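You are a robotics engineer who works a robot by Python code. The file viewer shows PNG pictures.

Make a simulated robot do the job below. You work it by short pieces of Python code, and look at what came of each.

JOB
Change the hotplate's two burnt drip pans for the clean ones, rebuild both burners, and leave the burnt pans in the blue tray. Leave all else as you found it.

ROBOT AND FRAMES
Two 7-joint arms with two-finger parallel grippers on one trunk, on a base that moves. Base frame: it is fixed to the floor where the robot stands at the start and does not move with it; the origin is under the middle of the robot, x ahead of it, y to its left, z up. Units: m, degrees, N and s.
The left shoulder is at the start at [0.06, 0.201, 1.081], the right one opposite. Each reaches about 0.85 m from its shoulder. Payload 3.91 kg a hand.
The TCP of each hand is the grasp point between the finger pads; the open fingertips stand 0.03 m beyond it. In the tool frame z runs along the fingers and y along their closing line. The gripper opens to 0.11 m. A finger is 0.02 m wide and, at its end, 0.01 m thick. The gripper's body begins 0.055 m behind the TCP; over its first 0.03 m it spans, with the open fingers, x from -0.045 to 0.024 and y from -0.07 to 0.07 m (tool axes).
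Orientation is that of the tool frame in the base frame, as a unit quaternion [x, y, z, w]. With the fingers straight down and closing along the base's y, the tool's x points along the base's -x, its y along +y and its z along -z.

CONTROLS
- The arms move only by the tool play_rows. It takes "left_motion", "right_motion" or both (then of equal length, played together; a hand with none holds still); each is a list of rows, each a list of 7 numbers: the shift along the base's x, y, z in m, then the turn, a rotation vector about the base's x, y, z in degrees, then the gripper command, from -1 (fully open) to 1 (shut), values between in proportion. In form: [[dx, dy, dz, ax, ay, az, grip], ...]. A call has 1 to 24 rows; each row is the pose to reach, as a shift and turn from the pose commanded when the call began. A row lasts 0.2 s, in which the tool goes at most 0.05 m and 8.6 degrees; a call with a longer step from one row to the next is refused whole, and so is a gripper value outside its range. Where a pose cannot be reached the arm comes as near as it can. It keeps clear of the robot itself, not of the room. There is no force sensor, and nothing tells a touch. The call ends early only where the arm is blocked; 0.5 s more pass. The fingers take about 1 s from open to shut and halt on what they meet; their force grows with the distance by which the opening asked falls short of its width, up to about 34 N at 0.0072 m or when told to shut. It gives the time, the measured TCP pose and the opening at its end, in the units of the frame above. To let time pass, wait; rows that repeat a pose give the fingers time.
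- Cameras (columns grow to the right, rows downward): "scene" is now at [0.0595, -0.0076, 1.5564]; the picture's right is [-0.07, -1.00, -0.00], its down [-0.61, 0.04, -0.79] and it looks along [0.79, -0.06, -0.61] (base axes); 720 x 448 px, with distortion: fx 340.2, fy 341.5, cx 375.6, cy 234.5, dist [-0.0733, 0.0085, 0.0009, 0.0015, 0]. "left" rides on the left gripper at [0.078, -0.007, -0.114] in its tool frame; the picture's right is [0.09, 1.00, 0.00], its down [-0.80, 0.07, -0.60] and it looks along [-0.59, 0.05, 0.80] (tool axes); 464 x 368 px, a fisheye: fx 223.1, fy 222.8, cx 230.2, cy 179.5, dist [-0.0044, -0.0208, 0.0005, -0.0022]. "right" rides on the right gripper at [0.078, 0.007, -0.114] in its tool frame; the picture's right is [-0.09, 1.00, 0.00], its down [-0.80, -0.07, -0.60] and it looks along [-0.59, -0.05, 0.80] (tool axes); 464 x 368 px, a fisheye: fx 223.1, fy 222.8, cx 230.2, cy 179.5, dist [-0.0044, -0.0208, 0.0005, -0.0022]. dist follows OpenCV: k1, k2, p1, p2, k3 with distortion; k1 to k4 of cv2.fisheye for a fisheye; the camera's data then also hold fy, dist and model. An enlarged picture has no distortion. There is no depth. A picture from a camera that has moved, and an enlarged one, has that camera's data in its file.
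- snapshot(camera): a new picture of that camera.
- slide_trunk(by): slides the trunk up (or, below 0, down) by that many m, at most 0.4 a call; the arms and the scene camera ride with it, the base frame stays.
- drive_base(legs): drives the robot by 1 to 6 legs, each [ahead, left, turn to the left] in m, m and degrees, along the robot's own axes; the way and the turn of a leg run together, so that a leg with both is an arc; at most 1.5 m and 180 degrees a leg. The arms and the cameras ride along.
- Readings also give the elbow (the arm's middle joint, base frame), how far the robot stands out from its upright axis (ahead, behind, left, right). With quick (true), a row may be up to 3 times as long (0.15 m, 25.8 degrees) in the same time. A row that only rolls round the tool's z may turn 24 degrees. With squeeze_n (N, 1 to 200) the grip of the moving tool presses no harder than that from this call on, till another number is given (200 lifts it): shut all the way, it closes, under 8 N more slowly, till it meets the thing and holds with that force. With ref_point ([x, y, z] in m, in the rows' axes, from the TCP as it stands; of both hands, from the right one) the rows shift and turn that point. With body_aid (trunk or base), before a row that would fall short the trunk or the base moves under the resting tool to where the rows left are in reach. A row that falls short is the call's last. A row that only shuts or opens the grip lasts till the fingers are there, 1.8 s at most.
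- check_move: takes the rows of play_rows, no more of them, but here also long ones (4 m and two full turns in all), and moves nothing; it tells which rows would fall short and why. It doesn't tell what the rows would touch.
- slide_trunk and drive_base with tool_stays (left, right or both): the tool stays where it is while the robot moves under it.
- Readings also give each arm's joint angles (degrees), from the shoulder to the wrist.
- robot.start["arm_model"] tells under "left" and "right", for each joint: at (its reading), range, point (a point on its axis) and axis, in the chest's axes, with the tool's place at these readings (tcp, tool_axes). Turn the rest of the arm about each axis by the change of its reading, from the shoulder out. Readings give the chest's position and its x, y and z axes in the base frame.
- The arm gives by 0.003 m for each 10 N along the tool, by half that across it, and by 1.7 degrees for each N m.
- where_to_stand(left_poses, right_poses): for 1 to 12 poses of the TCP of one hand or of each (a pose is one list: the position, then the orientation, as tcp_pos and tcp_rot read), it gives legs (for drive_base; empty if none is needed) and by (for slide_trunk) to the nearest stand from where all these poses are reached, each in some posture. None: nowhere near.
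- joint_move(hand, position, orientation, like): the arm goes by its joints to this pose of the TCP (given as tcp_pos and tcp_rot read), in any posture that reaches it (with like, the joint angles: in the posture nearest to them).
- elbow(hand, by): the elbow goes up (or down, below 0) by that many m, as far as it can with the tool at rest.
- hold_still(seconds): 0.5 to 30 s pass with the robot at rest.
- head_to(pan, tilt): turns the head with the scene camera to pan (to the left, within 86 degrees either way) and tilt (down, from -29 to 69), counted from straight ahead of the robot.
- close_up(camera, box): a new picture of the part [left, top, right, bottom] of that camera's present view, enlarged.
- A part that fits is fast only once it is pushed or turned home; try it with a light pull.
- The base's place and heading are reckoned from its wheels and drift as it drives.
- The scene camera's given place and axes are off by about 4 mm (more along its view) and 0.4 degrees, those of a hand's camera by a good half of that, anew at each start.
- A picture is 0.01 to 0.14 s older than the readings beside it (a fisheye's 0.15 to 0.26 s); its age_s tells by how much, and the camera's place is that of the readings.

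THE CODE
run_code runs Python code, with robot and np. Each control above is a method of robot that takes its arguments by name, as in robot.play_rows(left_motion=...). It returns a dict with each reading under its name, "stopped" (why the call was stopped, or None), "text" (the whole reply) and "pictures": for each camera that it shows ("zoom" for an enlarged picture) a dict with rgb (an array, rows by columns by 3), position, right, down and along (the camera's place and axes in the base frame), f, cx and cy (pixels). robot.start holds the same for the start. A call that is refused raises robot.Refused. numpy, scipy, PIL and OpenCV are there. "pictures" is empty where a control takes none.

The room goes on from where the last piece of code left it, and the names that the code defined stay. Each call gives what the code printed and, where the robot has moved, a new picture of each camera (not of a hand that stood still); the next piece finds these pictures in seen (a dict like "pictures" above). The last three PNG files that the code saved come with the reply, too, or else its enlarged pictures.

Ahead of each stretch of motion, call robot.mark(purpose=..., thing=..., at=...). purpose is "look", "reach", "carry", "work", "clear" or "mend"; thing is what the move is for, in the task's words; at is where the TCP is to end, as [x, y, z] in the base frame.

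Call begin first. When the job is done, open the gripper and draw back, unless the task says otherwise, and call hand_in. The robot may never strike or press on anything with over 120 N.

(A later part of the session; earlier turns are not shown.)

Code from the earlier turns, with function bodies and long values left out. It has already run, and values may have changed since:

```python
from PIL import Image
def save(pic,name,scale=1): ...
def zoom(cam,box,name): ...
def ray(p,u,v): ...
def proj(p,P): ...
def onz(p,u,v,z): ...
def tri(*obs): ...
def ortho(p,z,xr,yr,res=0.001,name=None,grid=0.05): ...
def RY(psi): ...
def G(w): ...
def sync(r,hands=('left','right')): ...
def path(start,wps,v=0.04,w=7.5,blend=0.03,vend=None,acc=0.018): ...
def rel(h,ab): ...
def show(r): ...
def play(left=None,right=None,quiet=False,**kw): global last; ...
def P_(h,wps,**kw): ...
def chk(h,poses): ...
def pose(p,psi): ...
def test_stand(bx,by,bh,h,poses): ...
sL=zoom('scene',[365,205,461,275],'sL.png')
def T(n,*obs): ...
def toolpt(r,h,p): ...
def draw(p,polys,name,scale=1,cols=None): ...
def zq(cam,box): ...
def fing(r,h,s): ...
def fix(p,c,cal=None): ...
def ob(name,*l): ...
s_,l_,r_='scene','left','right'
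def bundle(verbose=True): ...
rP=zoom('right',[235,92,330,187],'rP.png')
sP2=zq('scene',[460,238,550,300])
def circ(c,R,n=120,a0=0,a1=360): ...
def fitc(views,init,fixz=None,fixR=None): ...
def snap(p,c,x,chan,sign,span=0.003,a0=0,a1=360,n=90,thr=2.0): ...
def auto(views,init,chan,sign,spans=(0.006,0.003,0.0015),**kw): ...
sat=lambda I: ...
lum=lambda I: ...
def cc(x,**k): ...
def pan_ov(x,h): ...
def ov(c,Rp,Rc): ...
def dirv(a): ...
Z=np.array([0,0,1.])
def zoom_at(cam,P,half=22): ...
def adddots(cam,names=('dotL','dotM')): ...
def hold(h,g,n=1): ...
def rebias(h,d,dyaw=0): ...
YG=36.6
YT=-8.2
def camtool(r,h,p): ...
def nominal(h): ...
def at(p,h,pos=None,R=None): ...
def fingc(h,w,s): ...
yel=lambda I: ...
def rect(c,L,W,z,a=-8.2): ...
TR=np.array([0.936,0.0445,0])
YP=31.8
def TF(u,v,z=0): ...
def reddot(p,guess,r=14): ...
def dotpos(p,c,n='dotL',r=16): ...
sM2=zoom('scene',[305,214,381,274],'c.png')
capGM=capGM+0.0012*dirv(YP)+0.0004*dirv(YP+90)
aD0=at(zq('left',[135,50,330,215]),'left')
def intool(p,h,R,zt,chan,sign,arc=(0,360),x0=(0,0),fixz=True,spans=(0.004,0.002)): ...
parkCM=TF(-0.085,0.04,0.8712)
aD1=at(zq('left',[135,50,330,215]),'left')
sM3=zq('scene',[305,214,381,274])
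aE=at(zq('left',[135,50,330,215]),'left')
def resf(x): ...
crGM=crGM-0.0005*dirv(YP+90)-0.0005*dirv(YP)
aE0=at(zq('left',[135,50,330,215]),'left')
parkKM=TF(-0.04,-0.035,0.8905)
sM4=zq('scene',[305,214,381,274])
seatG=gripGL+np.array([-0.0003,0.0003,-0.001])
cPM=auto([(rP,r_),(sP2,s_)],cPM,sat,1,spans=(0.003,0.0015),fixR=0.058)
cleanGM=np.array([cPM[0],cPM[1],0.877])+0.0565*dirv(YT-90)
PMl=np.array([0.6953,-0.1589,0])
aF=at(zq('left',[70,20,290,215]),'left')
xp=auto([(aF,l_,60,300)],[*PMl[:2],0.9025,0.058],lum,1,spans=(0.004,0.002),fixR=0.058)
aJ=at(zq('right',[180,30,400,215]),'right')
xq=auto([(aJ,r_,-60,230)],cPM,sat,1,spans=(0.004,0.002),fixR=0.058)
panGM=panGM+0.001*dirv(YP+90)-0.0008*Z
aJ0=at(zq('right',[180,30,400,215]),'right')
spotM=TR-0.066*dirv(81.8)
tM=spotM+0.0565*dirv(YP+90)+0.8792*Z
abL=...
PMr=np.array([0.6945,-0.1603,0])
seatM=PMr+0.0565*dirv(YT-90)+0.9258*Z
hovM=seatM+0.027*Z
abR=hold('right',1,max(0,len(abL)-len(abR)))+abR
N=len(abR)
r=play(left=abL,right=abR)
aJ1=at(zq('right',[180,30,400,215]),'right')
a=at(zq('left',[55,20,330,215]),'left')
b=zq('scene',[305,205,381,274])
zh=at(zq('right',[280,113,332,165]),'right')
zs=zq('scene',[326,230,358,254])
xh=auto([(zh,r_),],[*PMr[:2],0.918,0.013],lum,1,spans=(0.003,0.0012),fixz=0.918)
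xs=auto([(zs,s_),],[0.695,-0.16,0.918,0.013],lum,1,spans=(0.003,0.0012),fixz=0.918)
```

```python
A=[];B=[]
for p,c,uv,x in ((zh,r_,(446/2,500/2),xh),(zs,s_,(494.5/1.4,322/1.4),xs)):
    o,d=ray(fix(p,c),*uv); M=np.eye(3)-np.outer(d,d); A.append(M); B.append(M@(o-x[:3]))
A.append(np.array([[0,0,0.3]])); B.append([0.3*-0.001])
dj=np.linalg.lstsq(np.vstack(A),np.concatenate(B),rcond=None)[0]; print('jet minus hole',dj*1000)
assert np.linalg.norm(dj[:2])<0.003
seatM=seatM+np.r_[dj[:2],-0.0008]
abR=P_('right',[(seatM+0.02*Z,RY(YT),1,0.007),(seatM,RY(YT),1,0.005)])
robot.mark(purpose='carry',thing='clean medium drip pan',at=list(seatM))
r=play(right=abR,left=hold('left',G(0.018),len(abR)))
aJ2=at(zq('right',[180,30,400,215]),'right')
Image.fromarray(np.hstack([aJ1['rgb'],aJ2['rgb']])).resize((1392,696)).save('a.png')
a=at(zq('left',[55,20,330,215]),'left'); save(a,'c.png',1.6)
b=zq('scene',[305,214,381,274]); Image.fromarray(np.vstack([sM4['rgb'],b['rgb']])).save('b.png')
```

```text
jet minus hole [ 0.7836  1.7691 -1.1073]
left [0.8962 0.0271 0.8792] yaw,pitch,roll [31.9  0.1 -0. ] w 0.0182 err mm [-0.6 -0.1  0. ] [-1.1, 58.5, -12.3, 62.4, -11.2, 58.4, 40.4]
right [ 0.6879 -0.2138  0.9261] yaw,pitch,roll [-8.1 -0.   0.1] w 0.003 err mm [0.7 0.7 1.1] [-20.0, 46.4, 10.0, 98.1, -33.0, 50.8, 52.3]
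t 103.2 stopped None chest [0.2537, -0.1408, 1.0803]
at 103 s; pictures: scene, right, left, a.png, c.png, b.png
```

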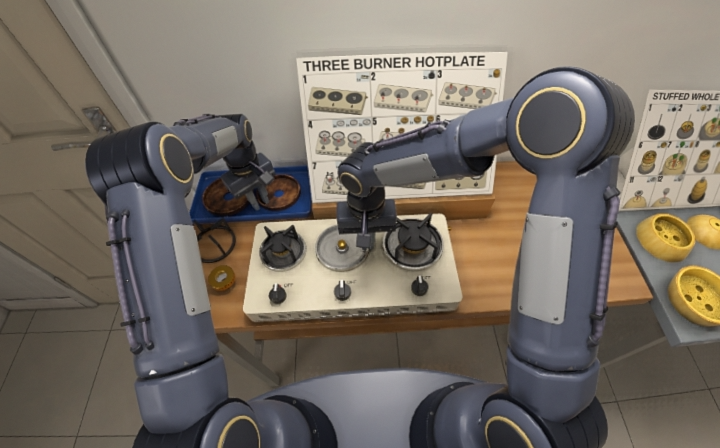

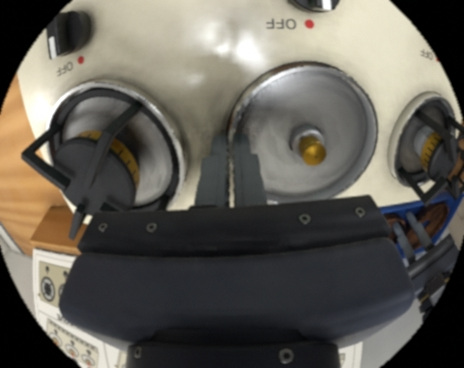

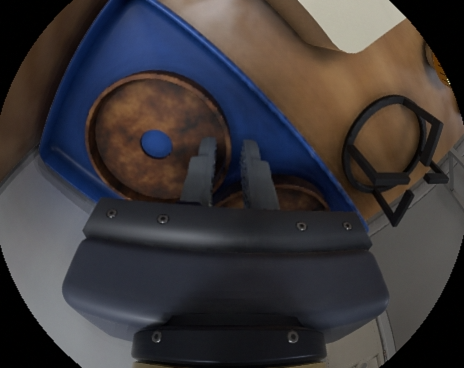

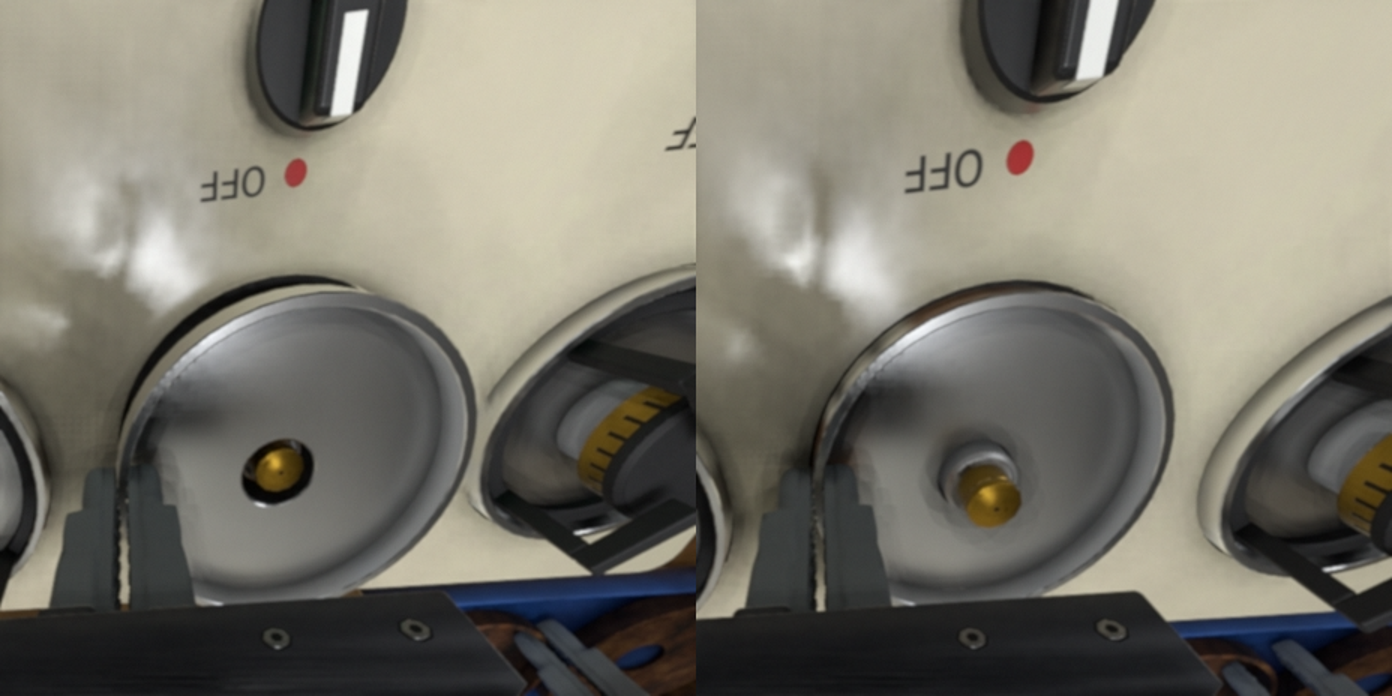

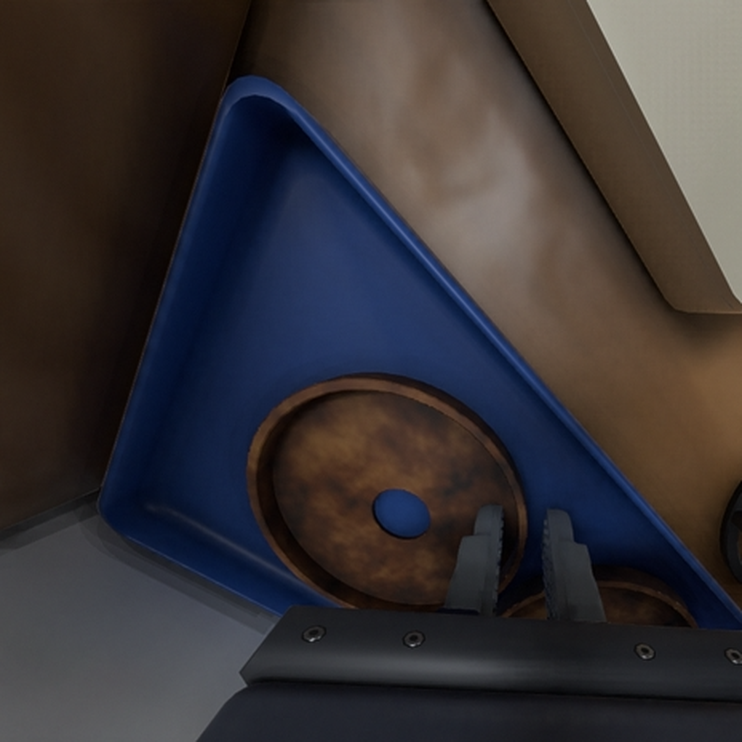

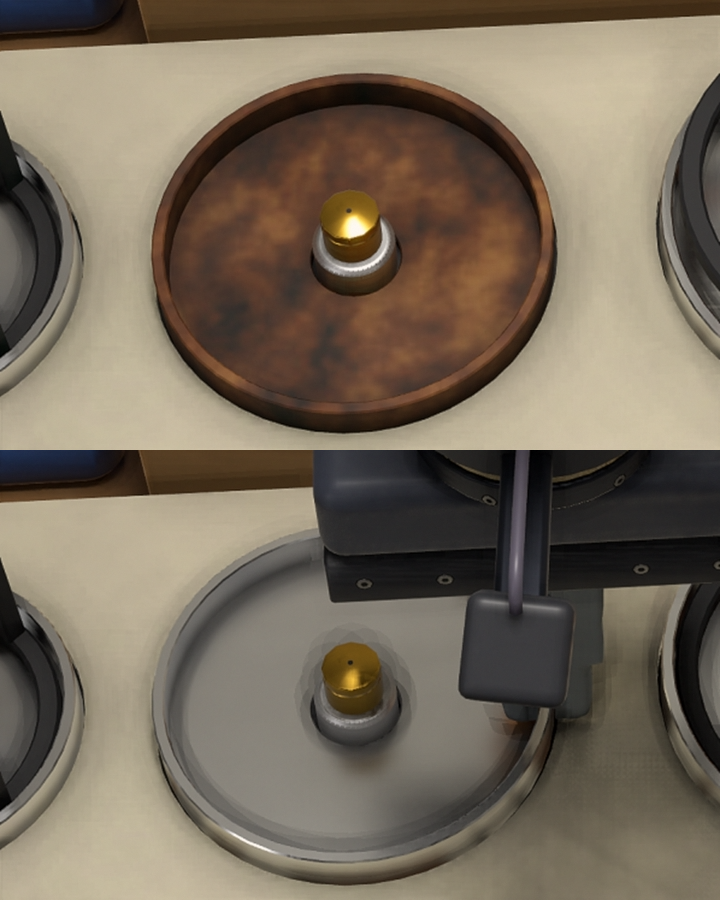

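```python
robot.mark(purpose='clear',thing='clean medium drip pan',at=[0.56,-0.50,1.03])
r=play(right=hold('right',G(0.02)),quiet=True)
abR=P_('right',[((*seatM[:2],1.015),RY(YT),G(0.02)),((0.64,-0.32,1.025),RY(YT),-1),((0.56,-0.50,1.03),RY(YT),-1)],v=0.044,blend=0.03)
pickKM=parkKM.copy()
abL=P_('left',[((*tM[:2],0.965),RY(YP),G(0.018)),((*pickKM[:2],0.965),RY(YP),G(0.072)),(pickKM,RY(YP),G(0.072),0.02)],v=0.044,blend=0.035)
print(len(abL),len(abR))
robot.mark(purpose='reach',thing='crown of the medium burner',at=list(pickKM))
r=play(left=abL,right=abR)
aE3=at(zq('left',[135,50,330,215]),'left')
k0=intool(aE0,l_,0.0275,-0.0175,yel,-1,(-100,100)); k3=intool(aE3,l_,0.0275,-0.0175,yel,-1,(-100,100))
Image.fromarray(np.hstack([aE0['rgb'],aE3['rgb']])).resize((1392,696)).save('c.png')
b=zq('scene',[305,214,381,274]); Image.fromarray(np.vstack([sM4['rgb'],b['rgb']])).save('b.png')
save(zq('scene',[180,150,320,240]),'a.png')
```

```text
13 12
left [0.6928 0.1151 0.8905] yaw,pitch,roll [31.7  0.  -0. ] w 0.0719 err mm [-0.6  0.   0. ] [2.7, 29.5, -17.1, 113.0, -19.5, 33.9, 38.2]
right [ 0.5602 -0.4998  1.0297] yaw,pitch,roll [-8.3 -0.1 -0.2] w 0.1096 err mm [ 0.2  0.2 -0.3] [11.6, 4.3, 1.6, 115.4, -23.6, 58.7, 2.4]
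t 107.1 stopped None chest [0.2535, -0.1426, 1.0807]
[-0.0006 -0.0004 -0.0175  0.027 ] med mm 0.08 [90]
[-0.0032  0.0002 -0.0175  0.0273] med mm 0.09 [90]
at 107 s; pictures: scene, right, left, c.png, b.png, a.png
```

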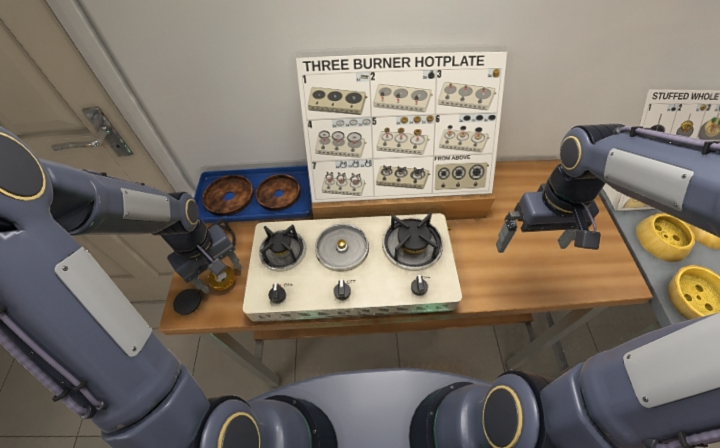

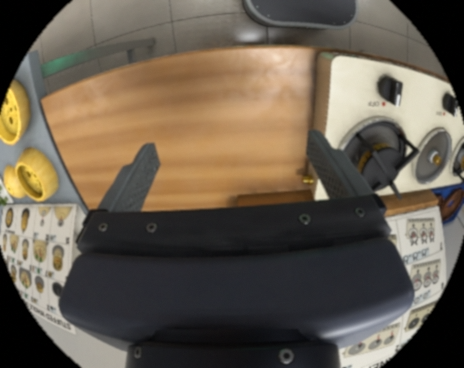

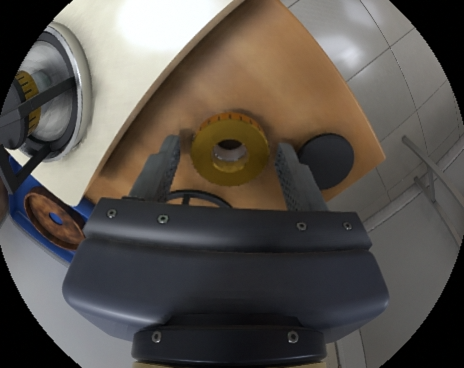

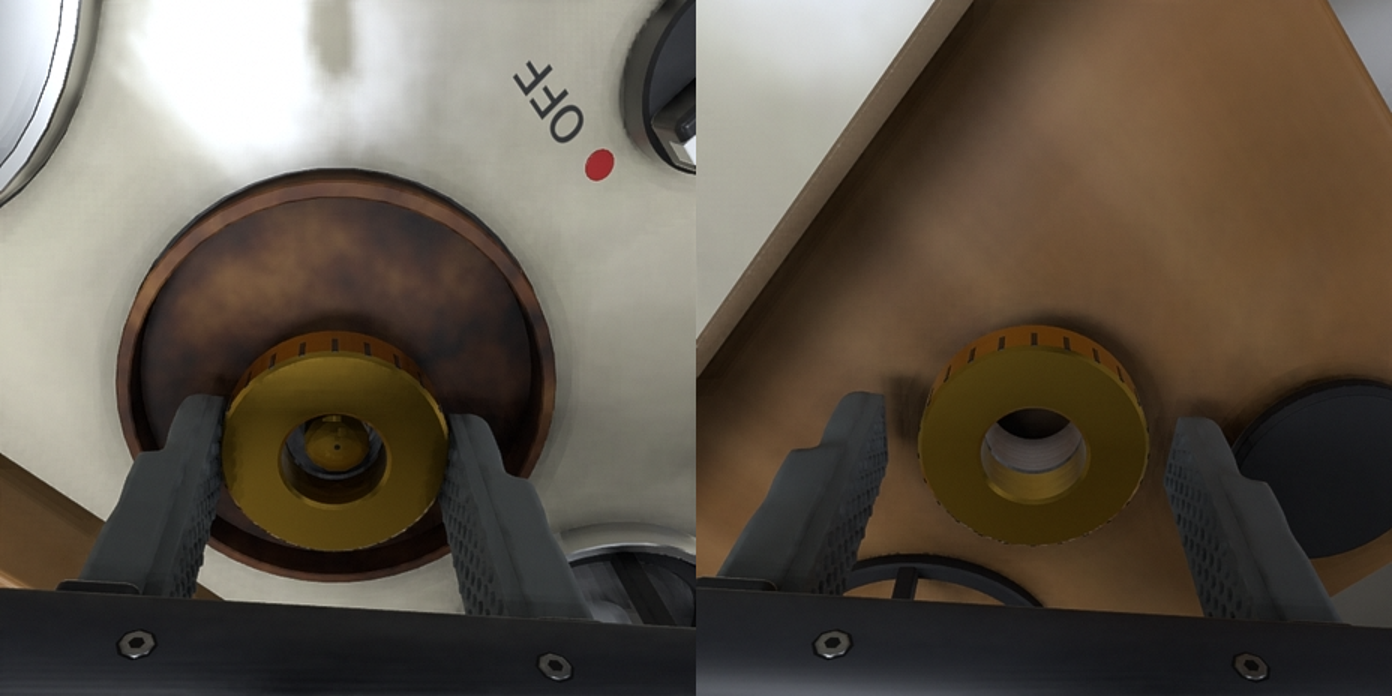

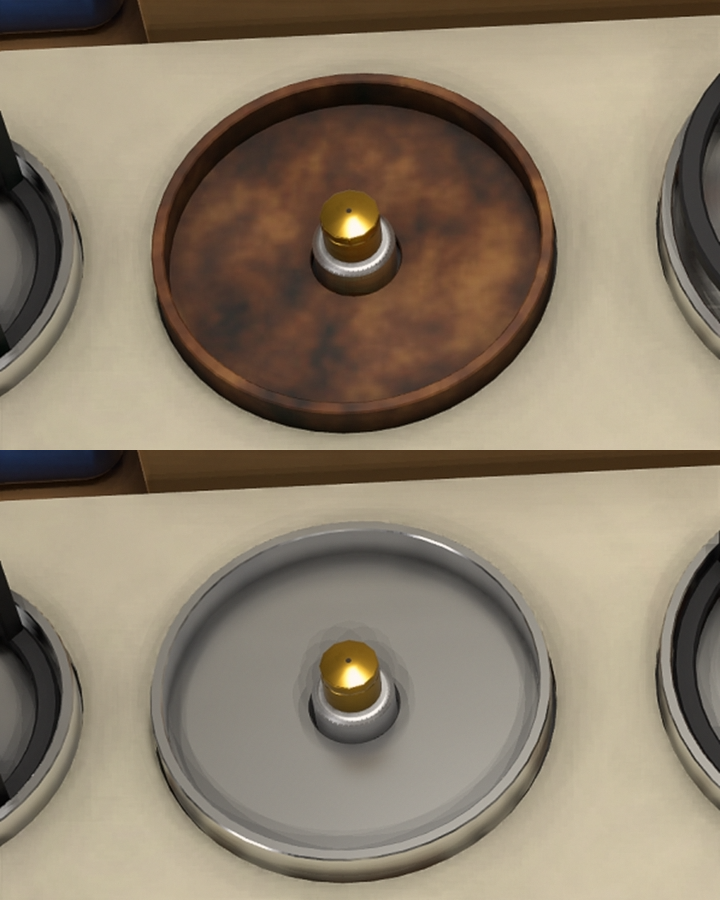

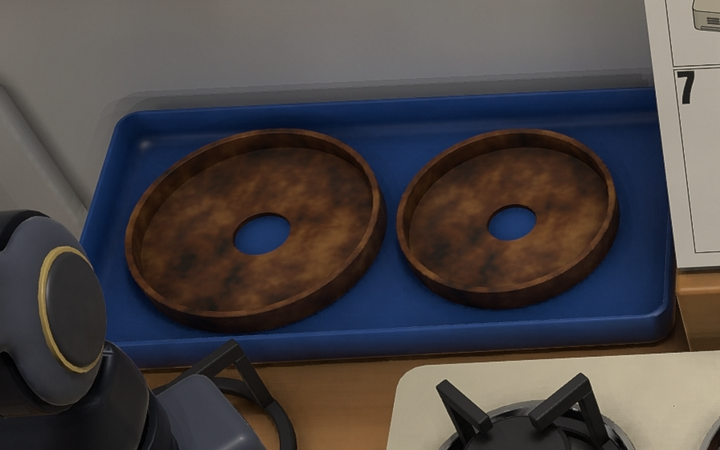

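```python
pickKM=pickKM-0.0015*dirv(YP)+0.0006*dirv(YP+90)
robot.mark(purpose='reach',thing='crown of the medium burner',at=list(pickKM))
r=play(left=[(pickKM,RY(YP),1)]*5,quiet=True); print(r['left_grip_width']); assert 0.05<r['left_grip_width']<0.06
hovKM=crGM+0.018*Z
ab=P_('left',[((*pickKM[:2],1.022),RY(YP),1),((*crGM[:2],1.022),RY(YP),1),(hovKM,RY(YP),1,0.016)],v=0.046,blend=0.03)
robot.mark(purpose='carry',thing='crown of the medium burner',at=list(crGM))
r=play(left=ab)
aE4=at(zq('left',[135,50,330,215]),'left')
k0=intool(aE0,l_,0.027,-0.0175,yel,-1,(110,250)); k4=intool(aE4,l_,0.027,-0.0175,yel,-1,(110,250))
print('dot now',dotpos(aE4,l_,'dotM'),'at pickup',dotpos(aE0,l_,'dotM'))
Image.fromarray(np.hstack([aE0['rgb'],aE4['rgb']])).resize((1392,696)).save('c.png')
ov=(0.5*aE0['rgb']+0.5*aE4['rgb']).astype(np.uint8)[200:400,120:330]; Image.fromarray(ov).resize((840,800),Image.LANCZOS).save('a.png')
b=zq('scene',[305,205,381,274]); save(b,'b.png')
```

```text
0.0544
left [ 0.6963 -0.1584  0.9592] yaw,pitch,roll [31.9  0.3  0. ] w 0.0544 err mm [ 0.7  0.3 -0.8] [-29.7, 39.8, -6.6, 99.3, -18.1, 51.0, 76.6]
right [ 0.5597 -0.5     1.0292] yaw,pitch,roll [-8.3 -0.1 -0.2] w 0.1096 err mm [-0.3  0.  -0.8] [11.6, 4.3, 1.7, 115.4, -23.6, 58.7, 2.4]
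t 112.6 stopped None chest [0.2535, -0.1427, 1.0812]
[-0.0003 -0.0004 -0.0175  0.0279] med mm 0.13 [90]
[ 0.0005 -0.0004 -0.0175  0.0279] med mm 0.15 [90]
dot now [ 0.612  -0.1459  0.894 ] at pickup [ 0.6125 -0.1466  0.894 ]
at 113 s; pictures: scene, left, c.png, a.png, b.png
```

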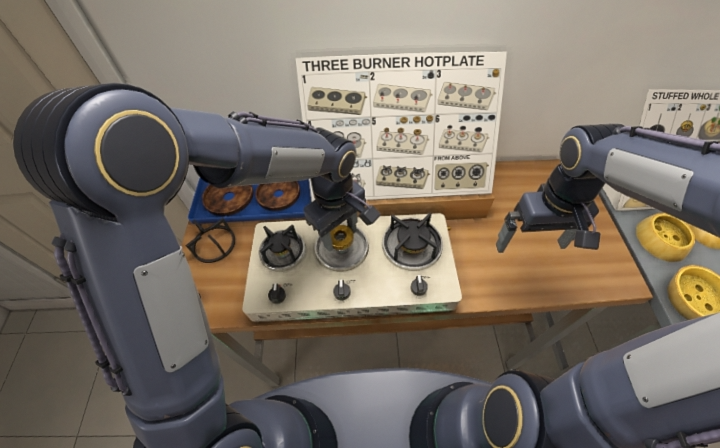

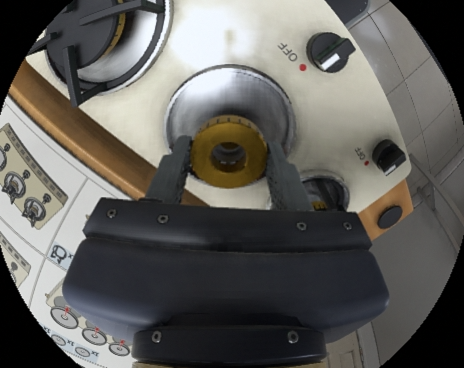

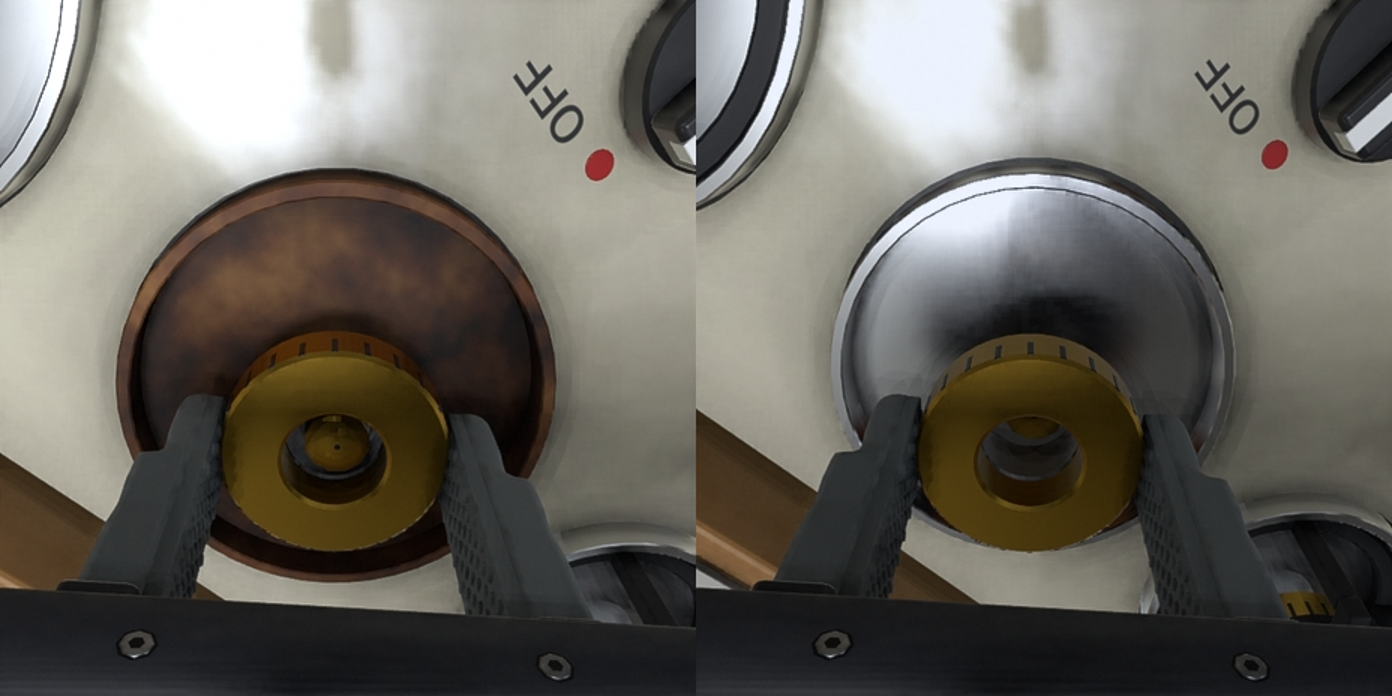

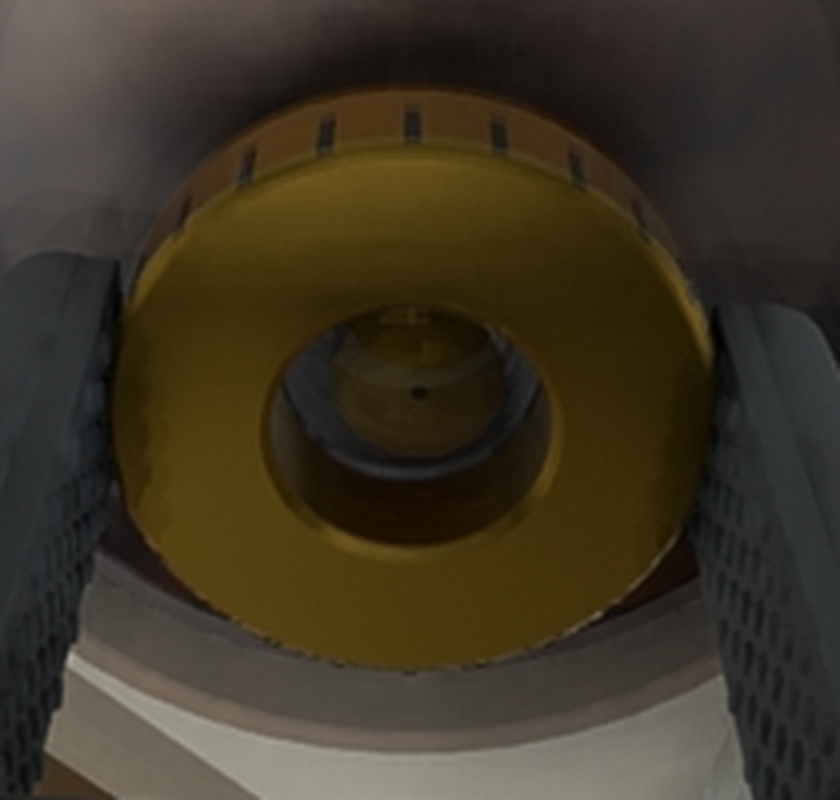

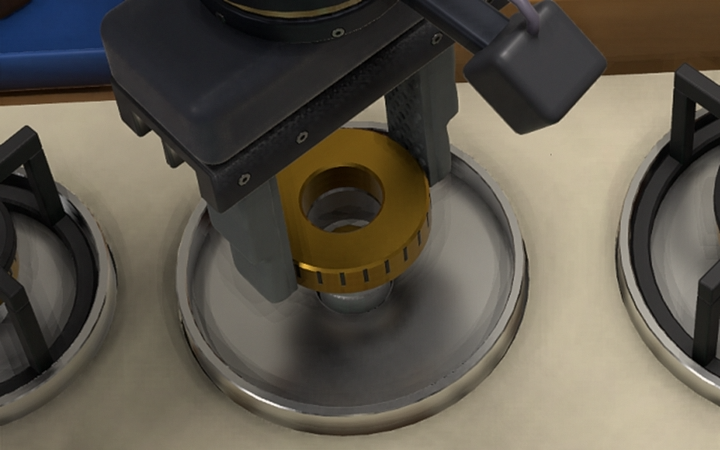

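```python
seatKM=crGM+np.array([-0.001,0.0004,-0.0008])
robot.mark(purpose='carry',thing='crown of the medium burner',at=list(seatKM))
r=play(left=P_('left',[(seatKM+0.014*Z,RY(YP),1,0.005),(seatKM,RY(YP),1,0.005)]))
aE5=at(zq('left',[135,50,330,215]),'left')
print('dot now',dotpos(aE5,l_,'dotM'))
Image.fromarray(np.hstack([aE0['rgb'],aE5['rgb']])).resize((1392,696)).save('c.png')
b=zq('scene',[305,214,381,274]); Image.fromarray(np.vstack([sM3['rgb'],b['rgb']])).save('b.png')
```

```text
left [ 0.6939 -0.1581  0.943 ] yaw,pitch,roll [31.9  0.1 -0. ] w 0.0544 err mm [-0.7  0.2  1.8] [-29.4, 41.4, -7.0, 100.5, -18.5, 48.2, 76.9]
right [ 0.5595 -0.4999  1.0293] yaw,pitch,roll [-8.3 -0.1 -0.2] w 0.1096 err mm [-0.5  0.1 -0.7] [11.6, 4.3, 1.6, 115.4, -23.6, 58.7, 2.4]
t 113.6 stopped None chest [0.2534, -0.1427, 1.0814]
dot now [ 0.6134 -0.1479  0.894 ]
at 114 s; pictures: scene, left, c.png, b.png
```

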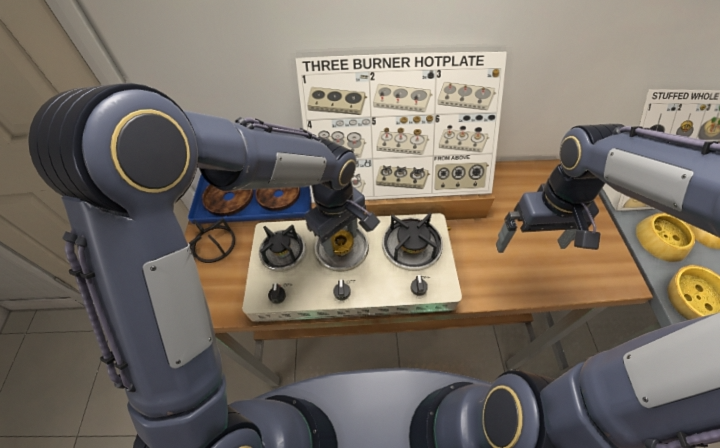

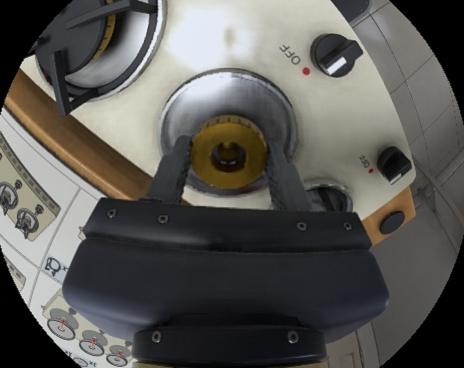

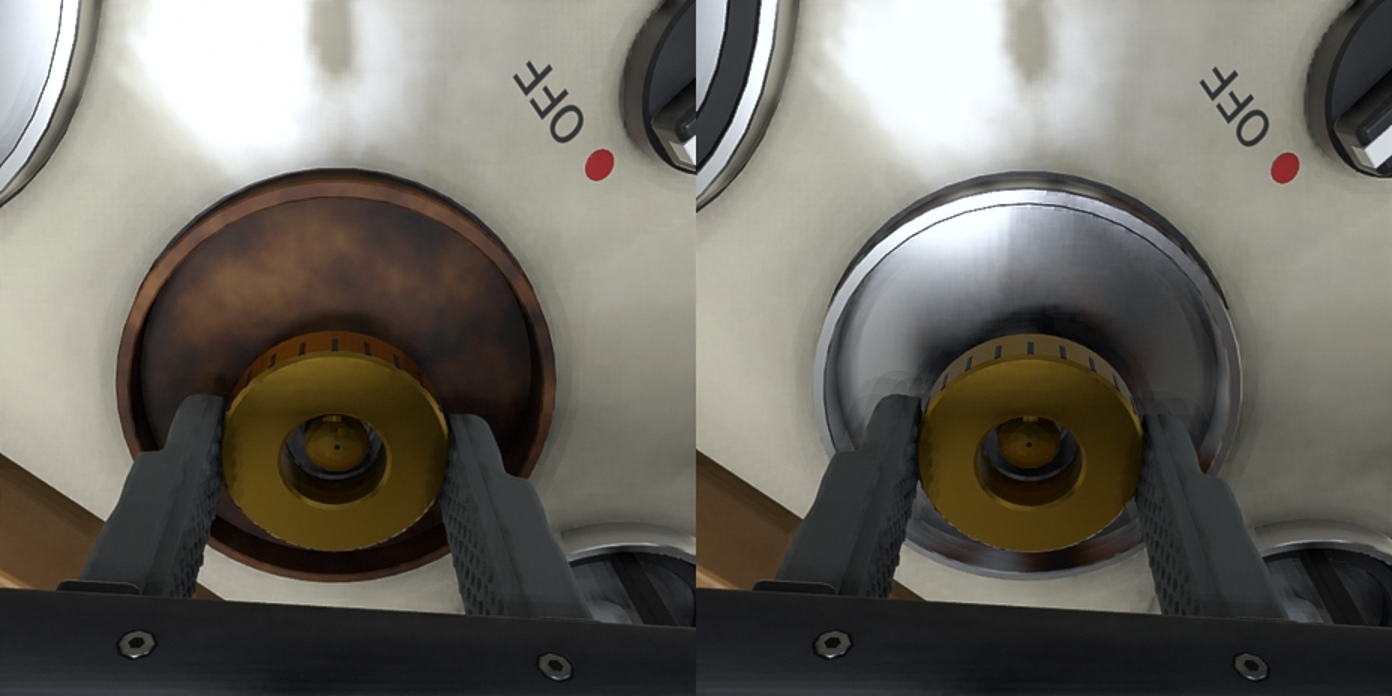

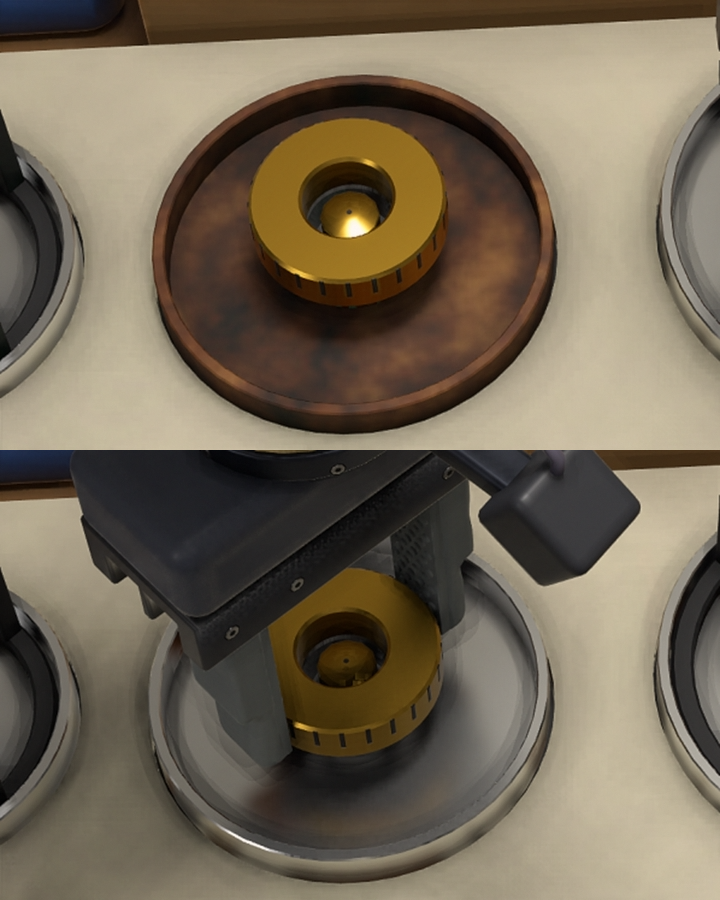

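```python
robot.mark(purpose='clear',thing='crown of the medium burner',at=list(seatKM+0.06*Z))
r=play(left=hold('left',G(0.076)),quiet=True)
aE6=at(zq('left',[135,50,330,215]),'left')
k6=auto([(aE6,l_,140,280)],[*seatKM[:2],0.9245,0.028],yel,-1,spans=(0.004,0.002),fixz=0.9245); d6=dotpos(aE6,l_,'dotM'); print(d6)
kp=auto([(aE,l_,140,280)],[*seatKM[:2],0.9245,0.028],yel,-1,spans=(0.004,0.002),fixz=0.9245); print(dotpos(aE,l_,'dotM'))
pickCM=parkCM+0.0005*Z
ab=P_('left',[((*seatKM[:2],1.003),RY(YP),G(0.076)),((*pickCM[:2],1.0),RY(YP),G(0.076)),(pickCM,RY(YP),G(0.076),0.028)],v=0.046,blend=0.035)
robot.mark(purpose='reach',thing='cap of the medium burner',at=list(pickCM))
r=play(left=ab)
aD3=at(zq('left',[135,50,330,215]),'left')
c1=intool(aD1,l_,0.03,-0.0245,sat,1); c3=intool(aD3,l_,0.03,-0.0245,sat,1)
Image.fromarray(np.hstack([aD1['rgb'],aD3['rgb']])).resize((1392,696)).save('c.png')
Image.fromarray(np.hstack([aE['rgb'],aE6['rgb']])).resize((1392,696)).save('a.png')
sM5=zq('scene',[305,214,381,274]); Image.fromarray(np.vstack([sM3['rgb'],sM5['rgb']])).save('b.png')
```

```text
[ 0.6958 -0.1576  0.9245  0.0279] med mm 0.12 [90]
[ 0.6131 -0.1462  0.894 ]
[ 0.695  -0.159   0.9245  0.0278] med mm 0.10 [90]
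[ 0.6123 -0.1468  0.894 ]
left [0.6579 0.1959 0.8703] yaw,pitch,roll [31.8  0.3  0. ] w 0.0764 err mm [-1.7  0.2 -1.4] [13.2, 27.8, -21.8, 114.8, -14.6, 29.3, 20.0]
right [ 0.5605 -0.4994  1.0282] yaw,pitch,roll [-8.1 -0.1 -0.2] w 0.1096 err mm [ 0.5  0.6 -1.8] [11.6, 4.3, 1.7, 115.4, -23.6, 58.7, 2.4]
t 118.3 stopped None chest [0.2534, -0.1416, 1.0812]
[-0.0013 -0.0004 -0.0245  0.0298] med mm 0.20 [84]
[ 0.0001  0.     -0.0245  0.0302] med mm 0.17 [90]
at 118 s; pictures: scene, left, c.png, a.png, b.png
```

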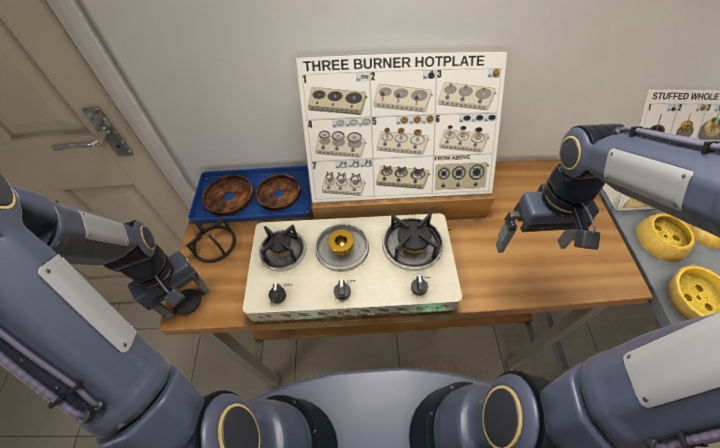

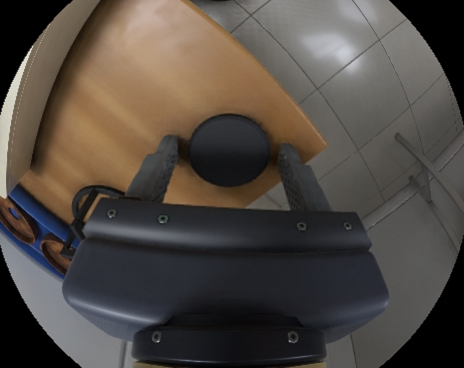

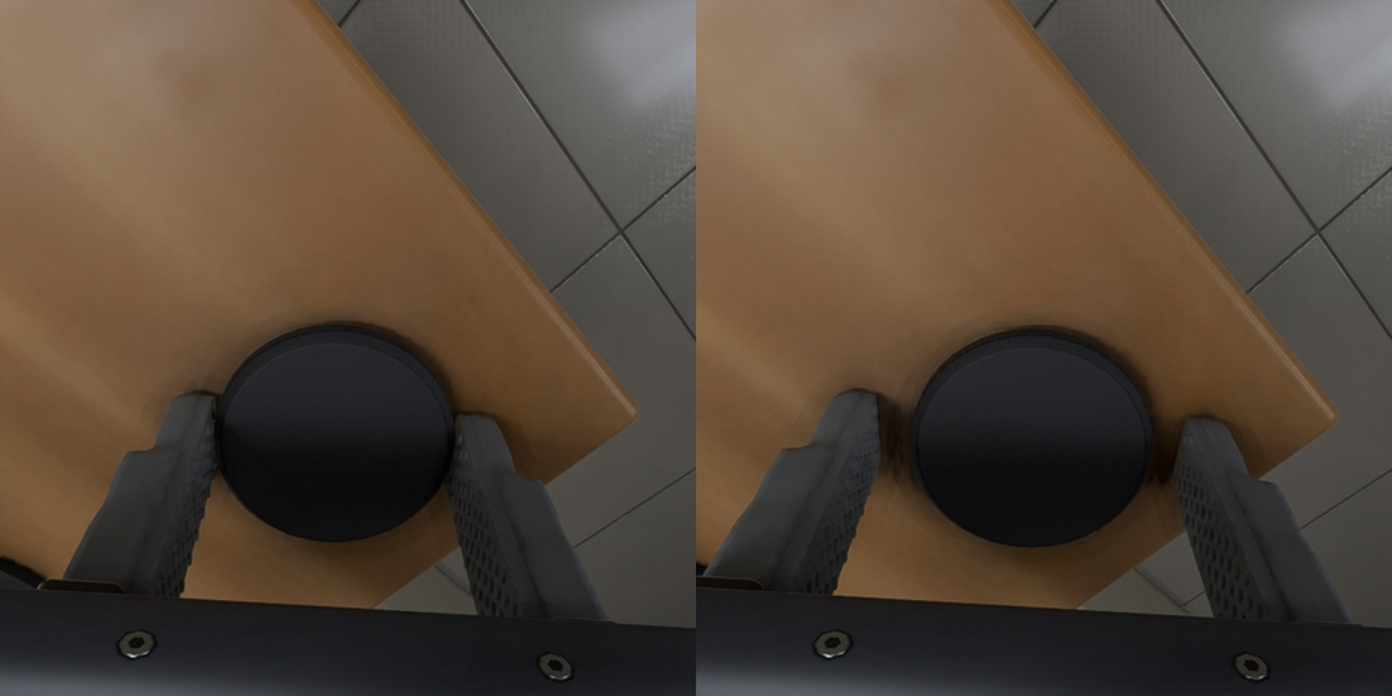

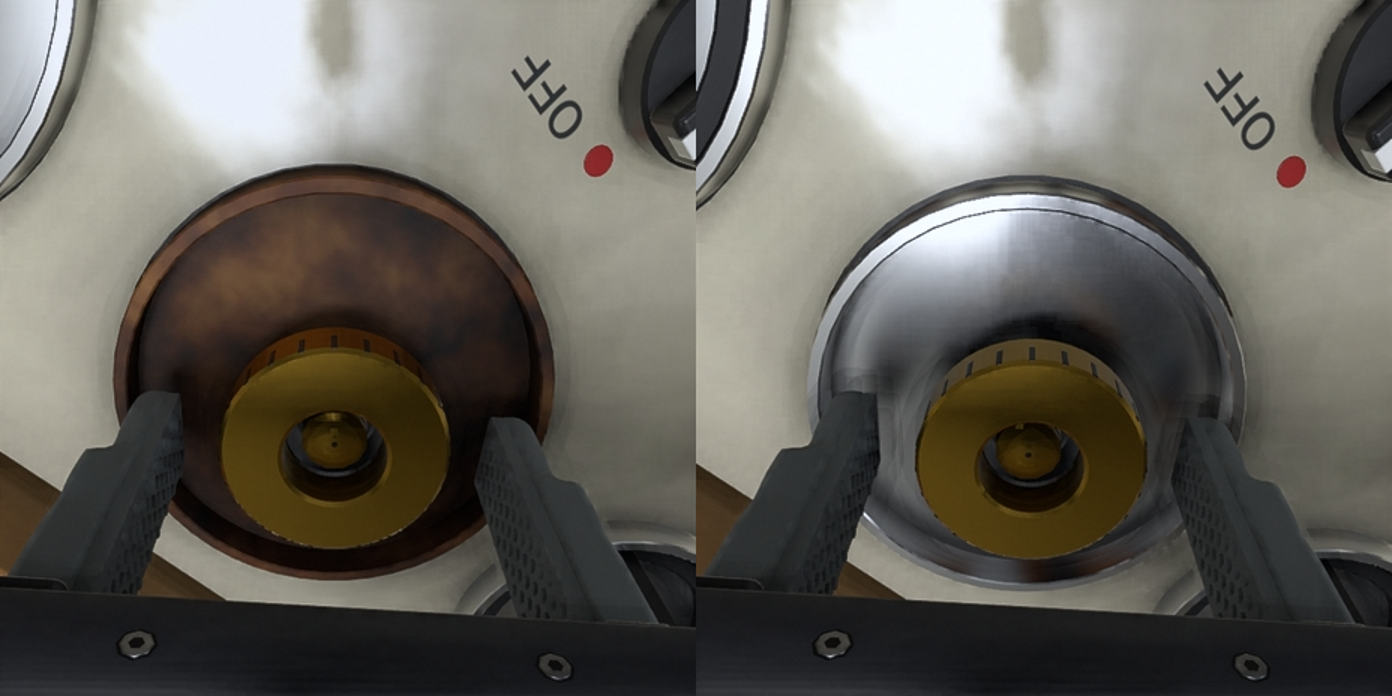

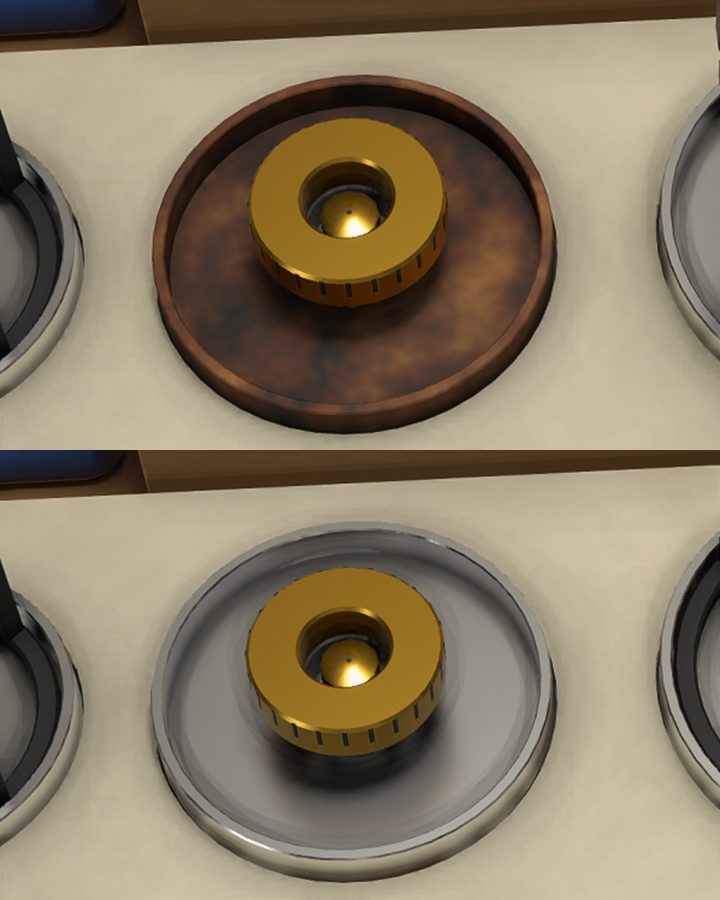

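```python
robot.mark(purpose='reach',thing='cap of the medium burner',at=list(pickCM))
r=play(left=hold('left',1),squeeze_n=16,quiet=True); print(r['left_grip_width']); assert 0.055<r['left_grip_width']<0.063
aD4=at(zq('left',[135,50,330,215]),'left')
c1=intool(aD1,l_,0.03,-0.0245,sat,1,fixz=False); c4=intool(aD4,l_,0.03,-0.0245,sat,1,fixz=False)
seatCM=capGM+np.array([0,0.0006,-0.0015]); hovCM=seatCM+0.012*Z
ab=P_('left',[((*pickCM[:2],1.008),RY(YP),1),((*seatCM[:2],1.005),RY(YP),1),(hovCM,RY(YP),1,0.015)],v=0.046,blend=0.03)
robot.mark(purpose='carry',thing='cap of the medium burner',at=list(seatCM))
r=play(left=ab)
aD5=at(zq('left',[135,50,330,215]),'left')
print('dot now',dotpos(aD5,l_,'dotM'),'at pickup',dotpos(aD0,l_,'dotM'))
Image.fromarray(np.hstack([aD0['rgb'],aD5['rgb']])).resize((1392,696)).save('c.png')
b=zq('scene',[305,205,381,274]); save(b,'b.png')
```

```text
0.0593
[-0.0007 -0.0003 -0.0256  0.03  ] med mm 0.20 [84]
[-0.0003 -0.0003 -0.0238  0.03  ] med mm 0.17 [86]
left [ 0.6956 -0.1583  0.9634] yaw,pitch,roll [31.7  0.1 -0. ] w 0.0592 err mm [-0.2 -0.9 -0.1] [-29.1, 39.2, -5.5, 99.5, -18.9, 51.5, 77.1]
right [ 0.5603 -0.5001  1.0294] yaw,pitch,roll [-8.3 -0.1 -0.2] w 0.1096 err mm [ 0.3 -0.1 -0.6] [11.6, 4.3, 1.6, 115.5, -23.7, 58.6, 2.5]
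t 123.3 stopped None chest [0.2535, -0.1435, 1.0814]
dot now [ 0.6125 -0.1457  0.894 ] at pickup [ 0.6124 -0.1465  0.894 ]
at 123 s; pictures: scene, left, c.png, b.png
```

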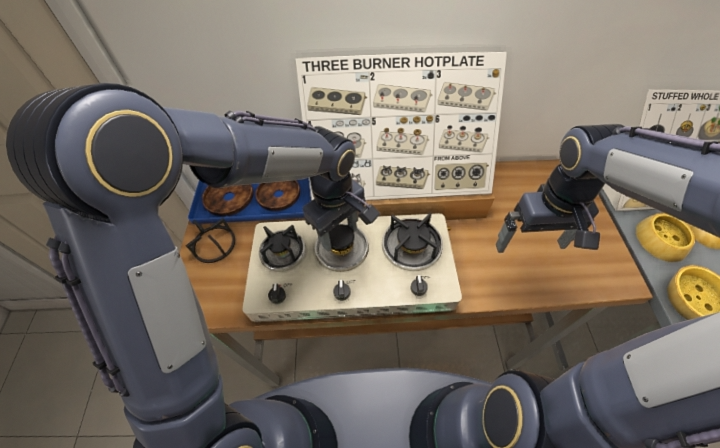

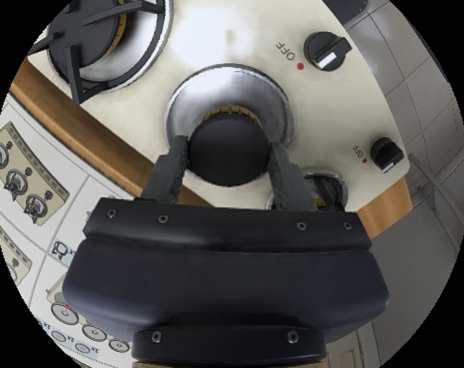

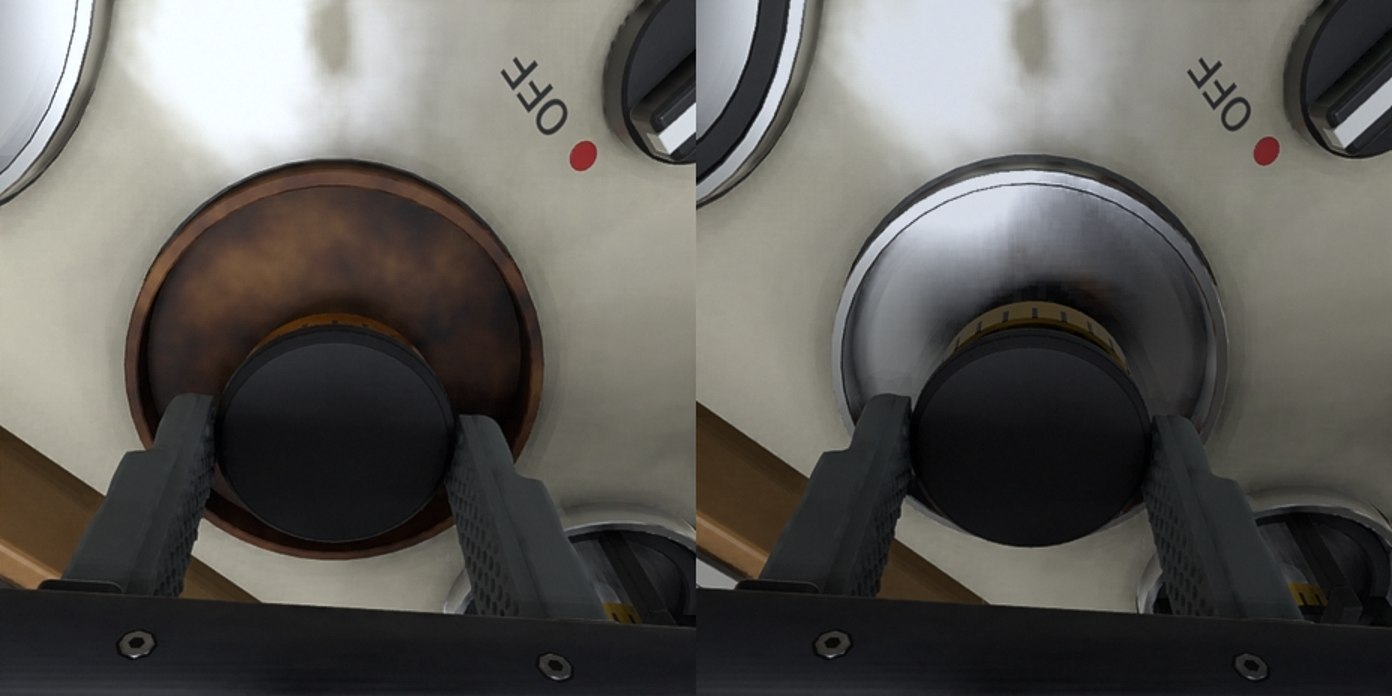

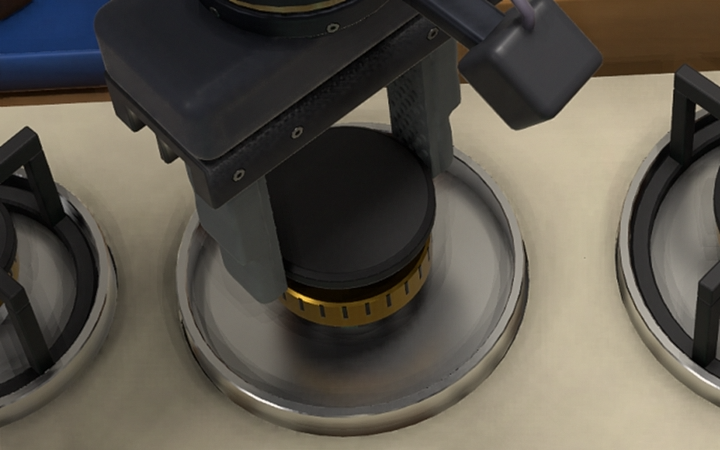

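```python
seatCM=seatCM+np.array([-0.0003,0.0004,-0.0003])
robot.mark(purpose='carry',thing='cap of the medium burner',at=list(seatCM))
r=play(left=P_('left',[(seatCM,RY(YP),1,0.004)]))
aD6=at(zq('left',[135,50,330,215]),'left')
Image.fromarray(np.hstack([aD0['rgb'],aD6['rgb']])).resize((1392,696)).save('c.png')
b=zq('scene',[305,214,381,274]); Image.fromarray(np.vstack([sM2['rgb'],b['rgb']])).save('b.png')
```

```text
left [ 0.6953 -0.1571  0.9505] yaw,pitch,roll [31.7  0.1 -0. ] w 0.0592 err mm [-0.2 -0.1 -0.7] [-28.7, 40.4, -5.9, 100.3, -19.2, 49.4, 77.2]
right [ 0.5603 -0.5001  1.0294] yaw,pitch,roll [-8.3 -0.1 -0.2] w 0.1096 err mm [ 0.3 -0.1 -0.6] [11.6, 4.3, 1.6, 115.5, -23.7, 58.6, 2.5]
t 124.6 stopped None chest [0.2535, -0.1435, 1.0814]
at 125 s; pictures: scene, left, c.png, b.png
```

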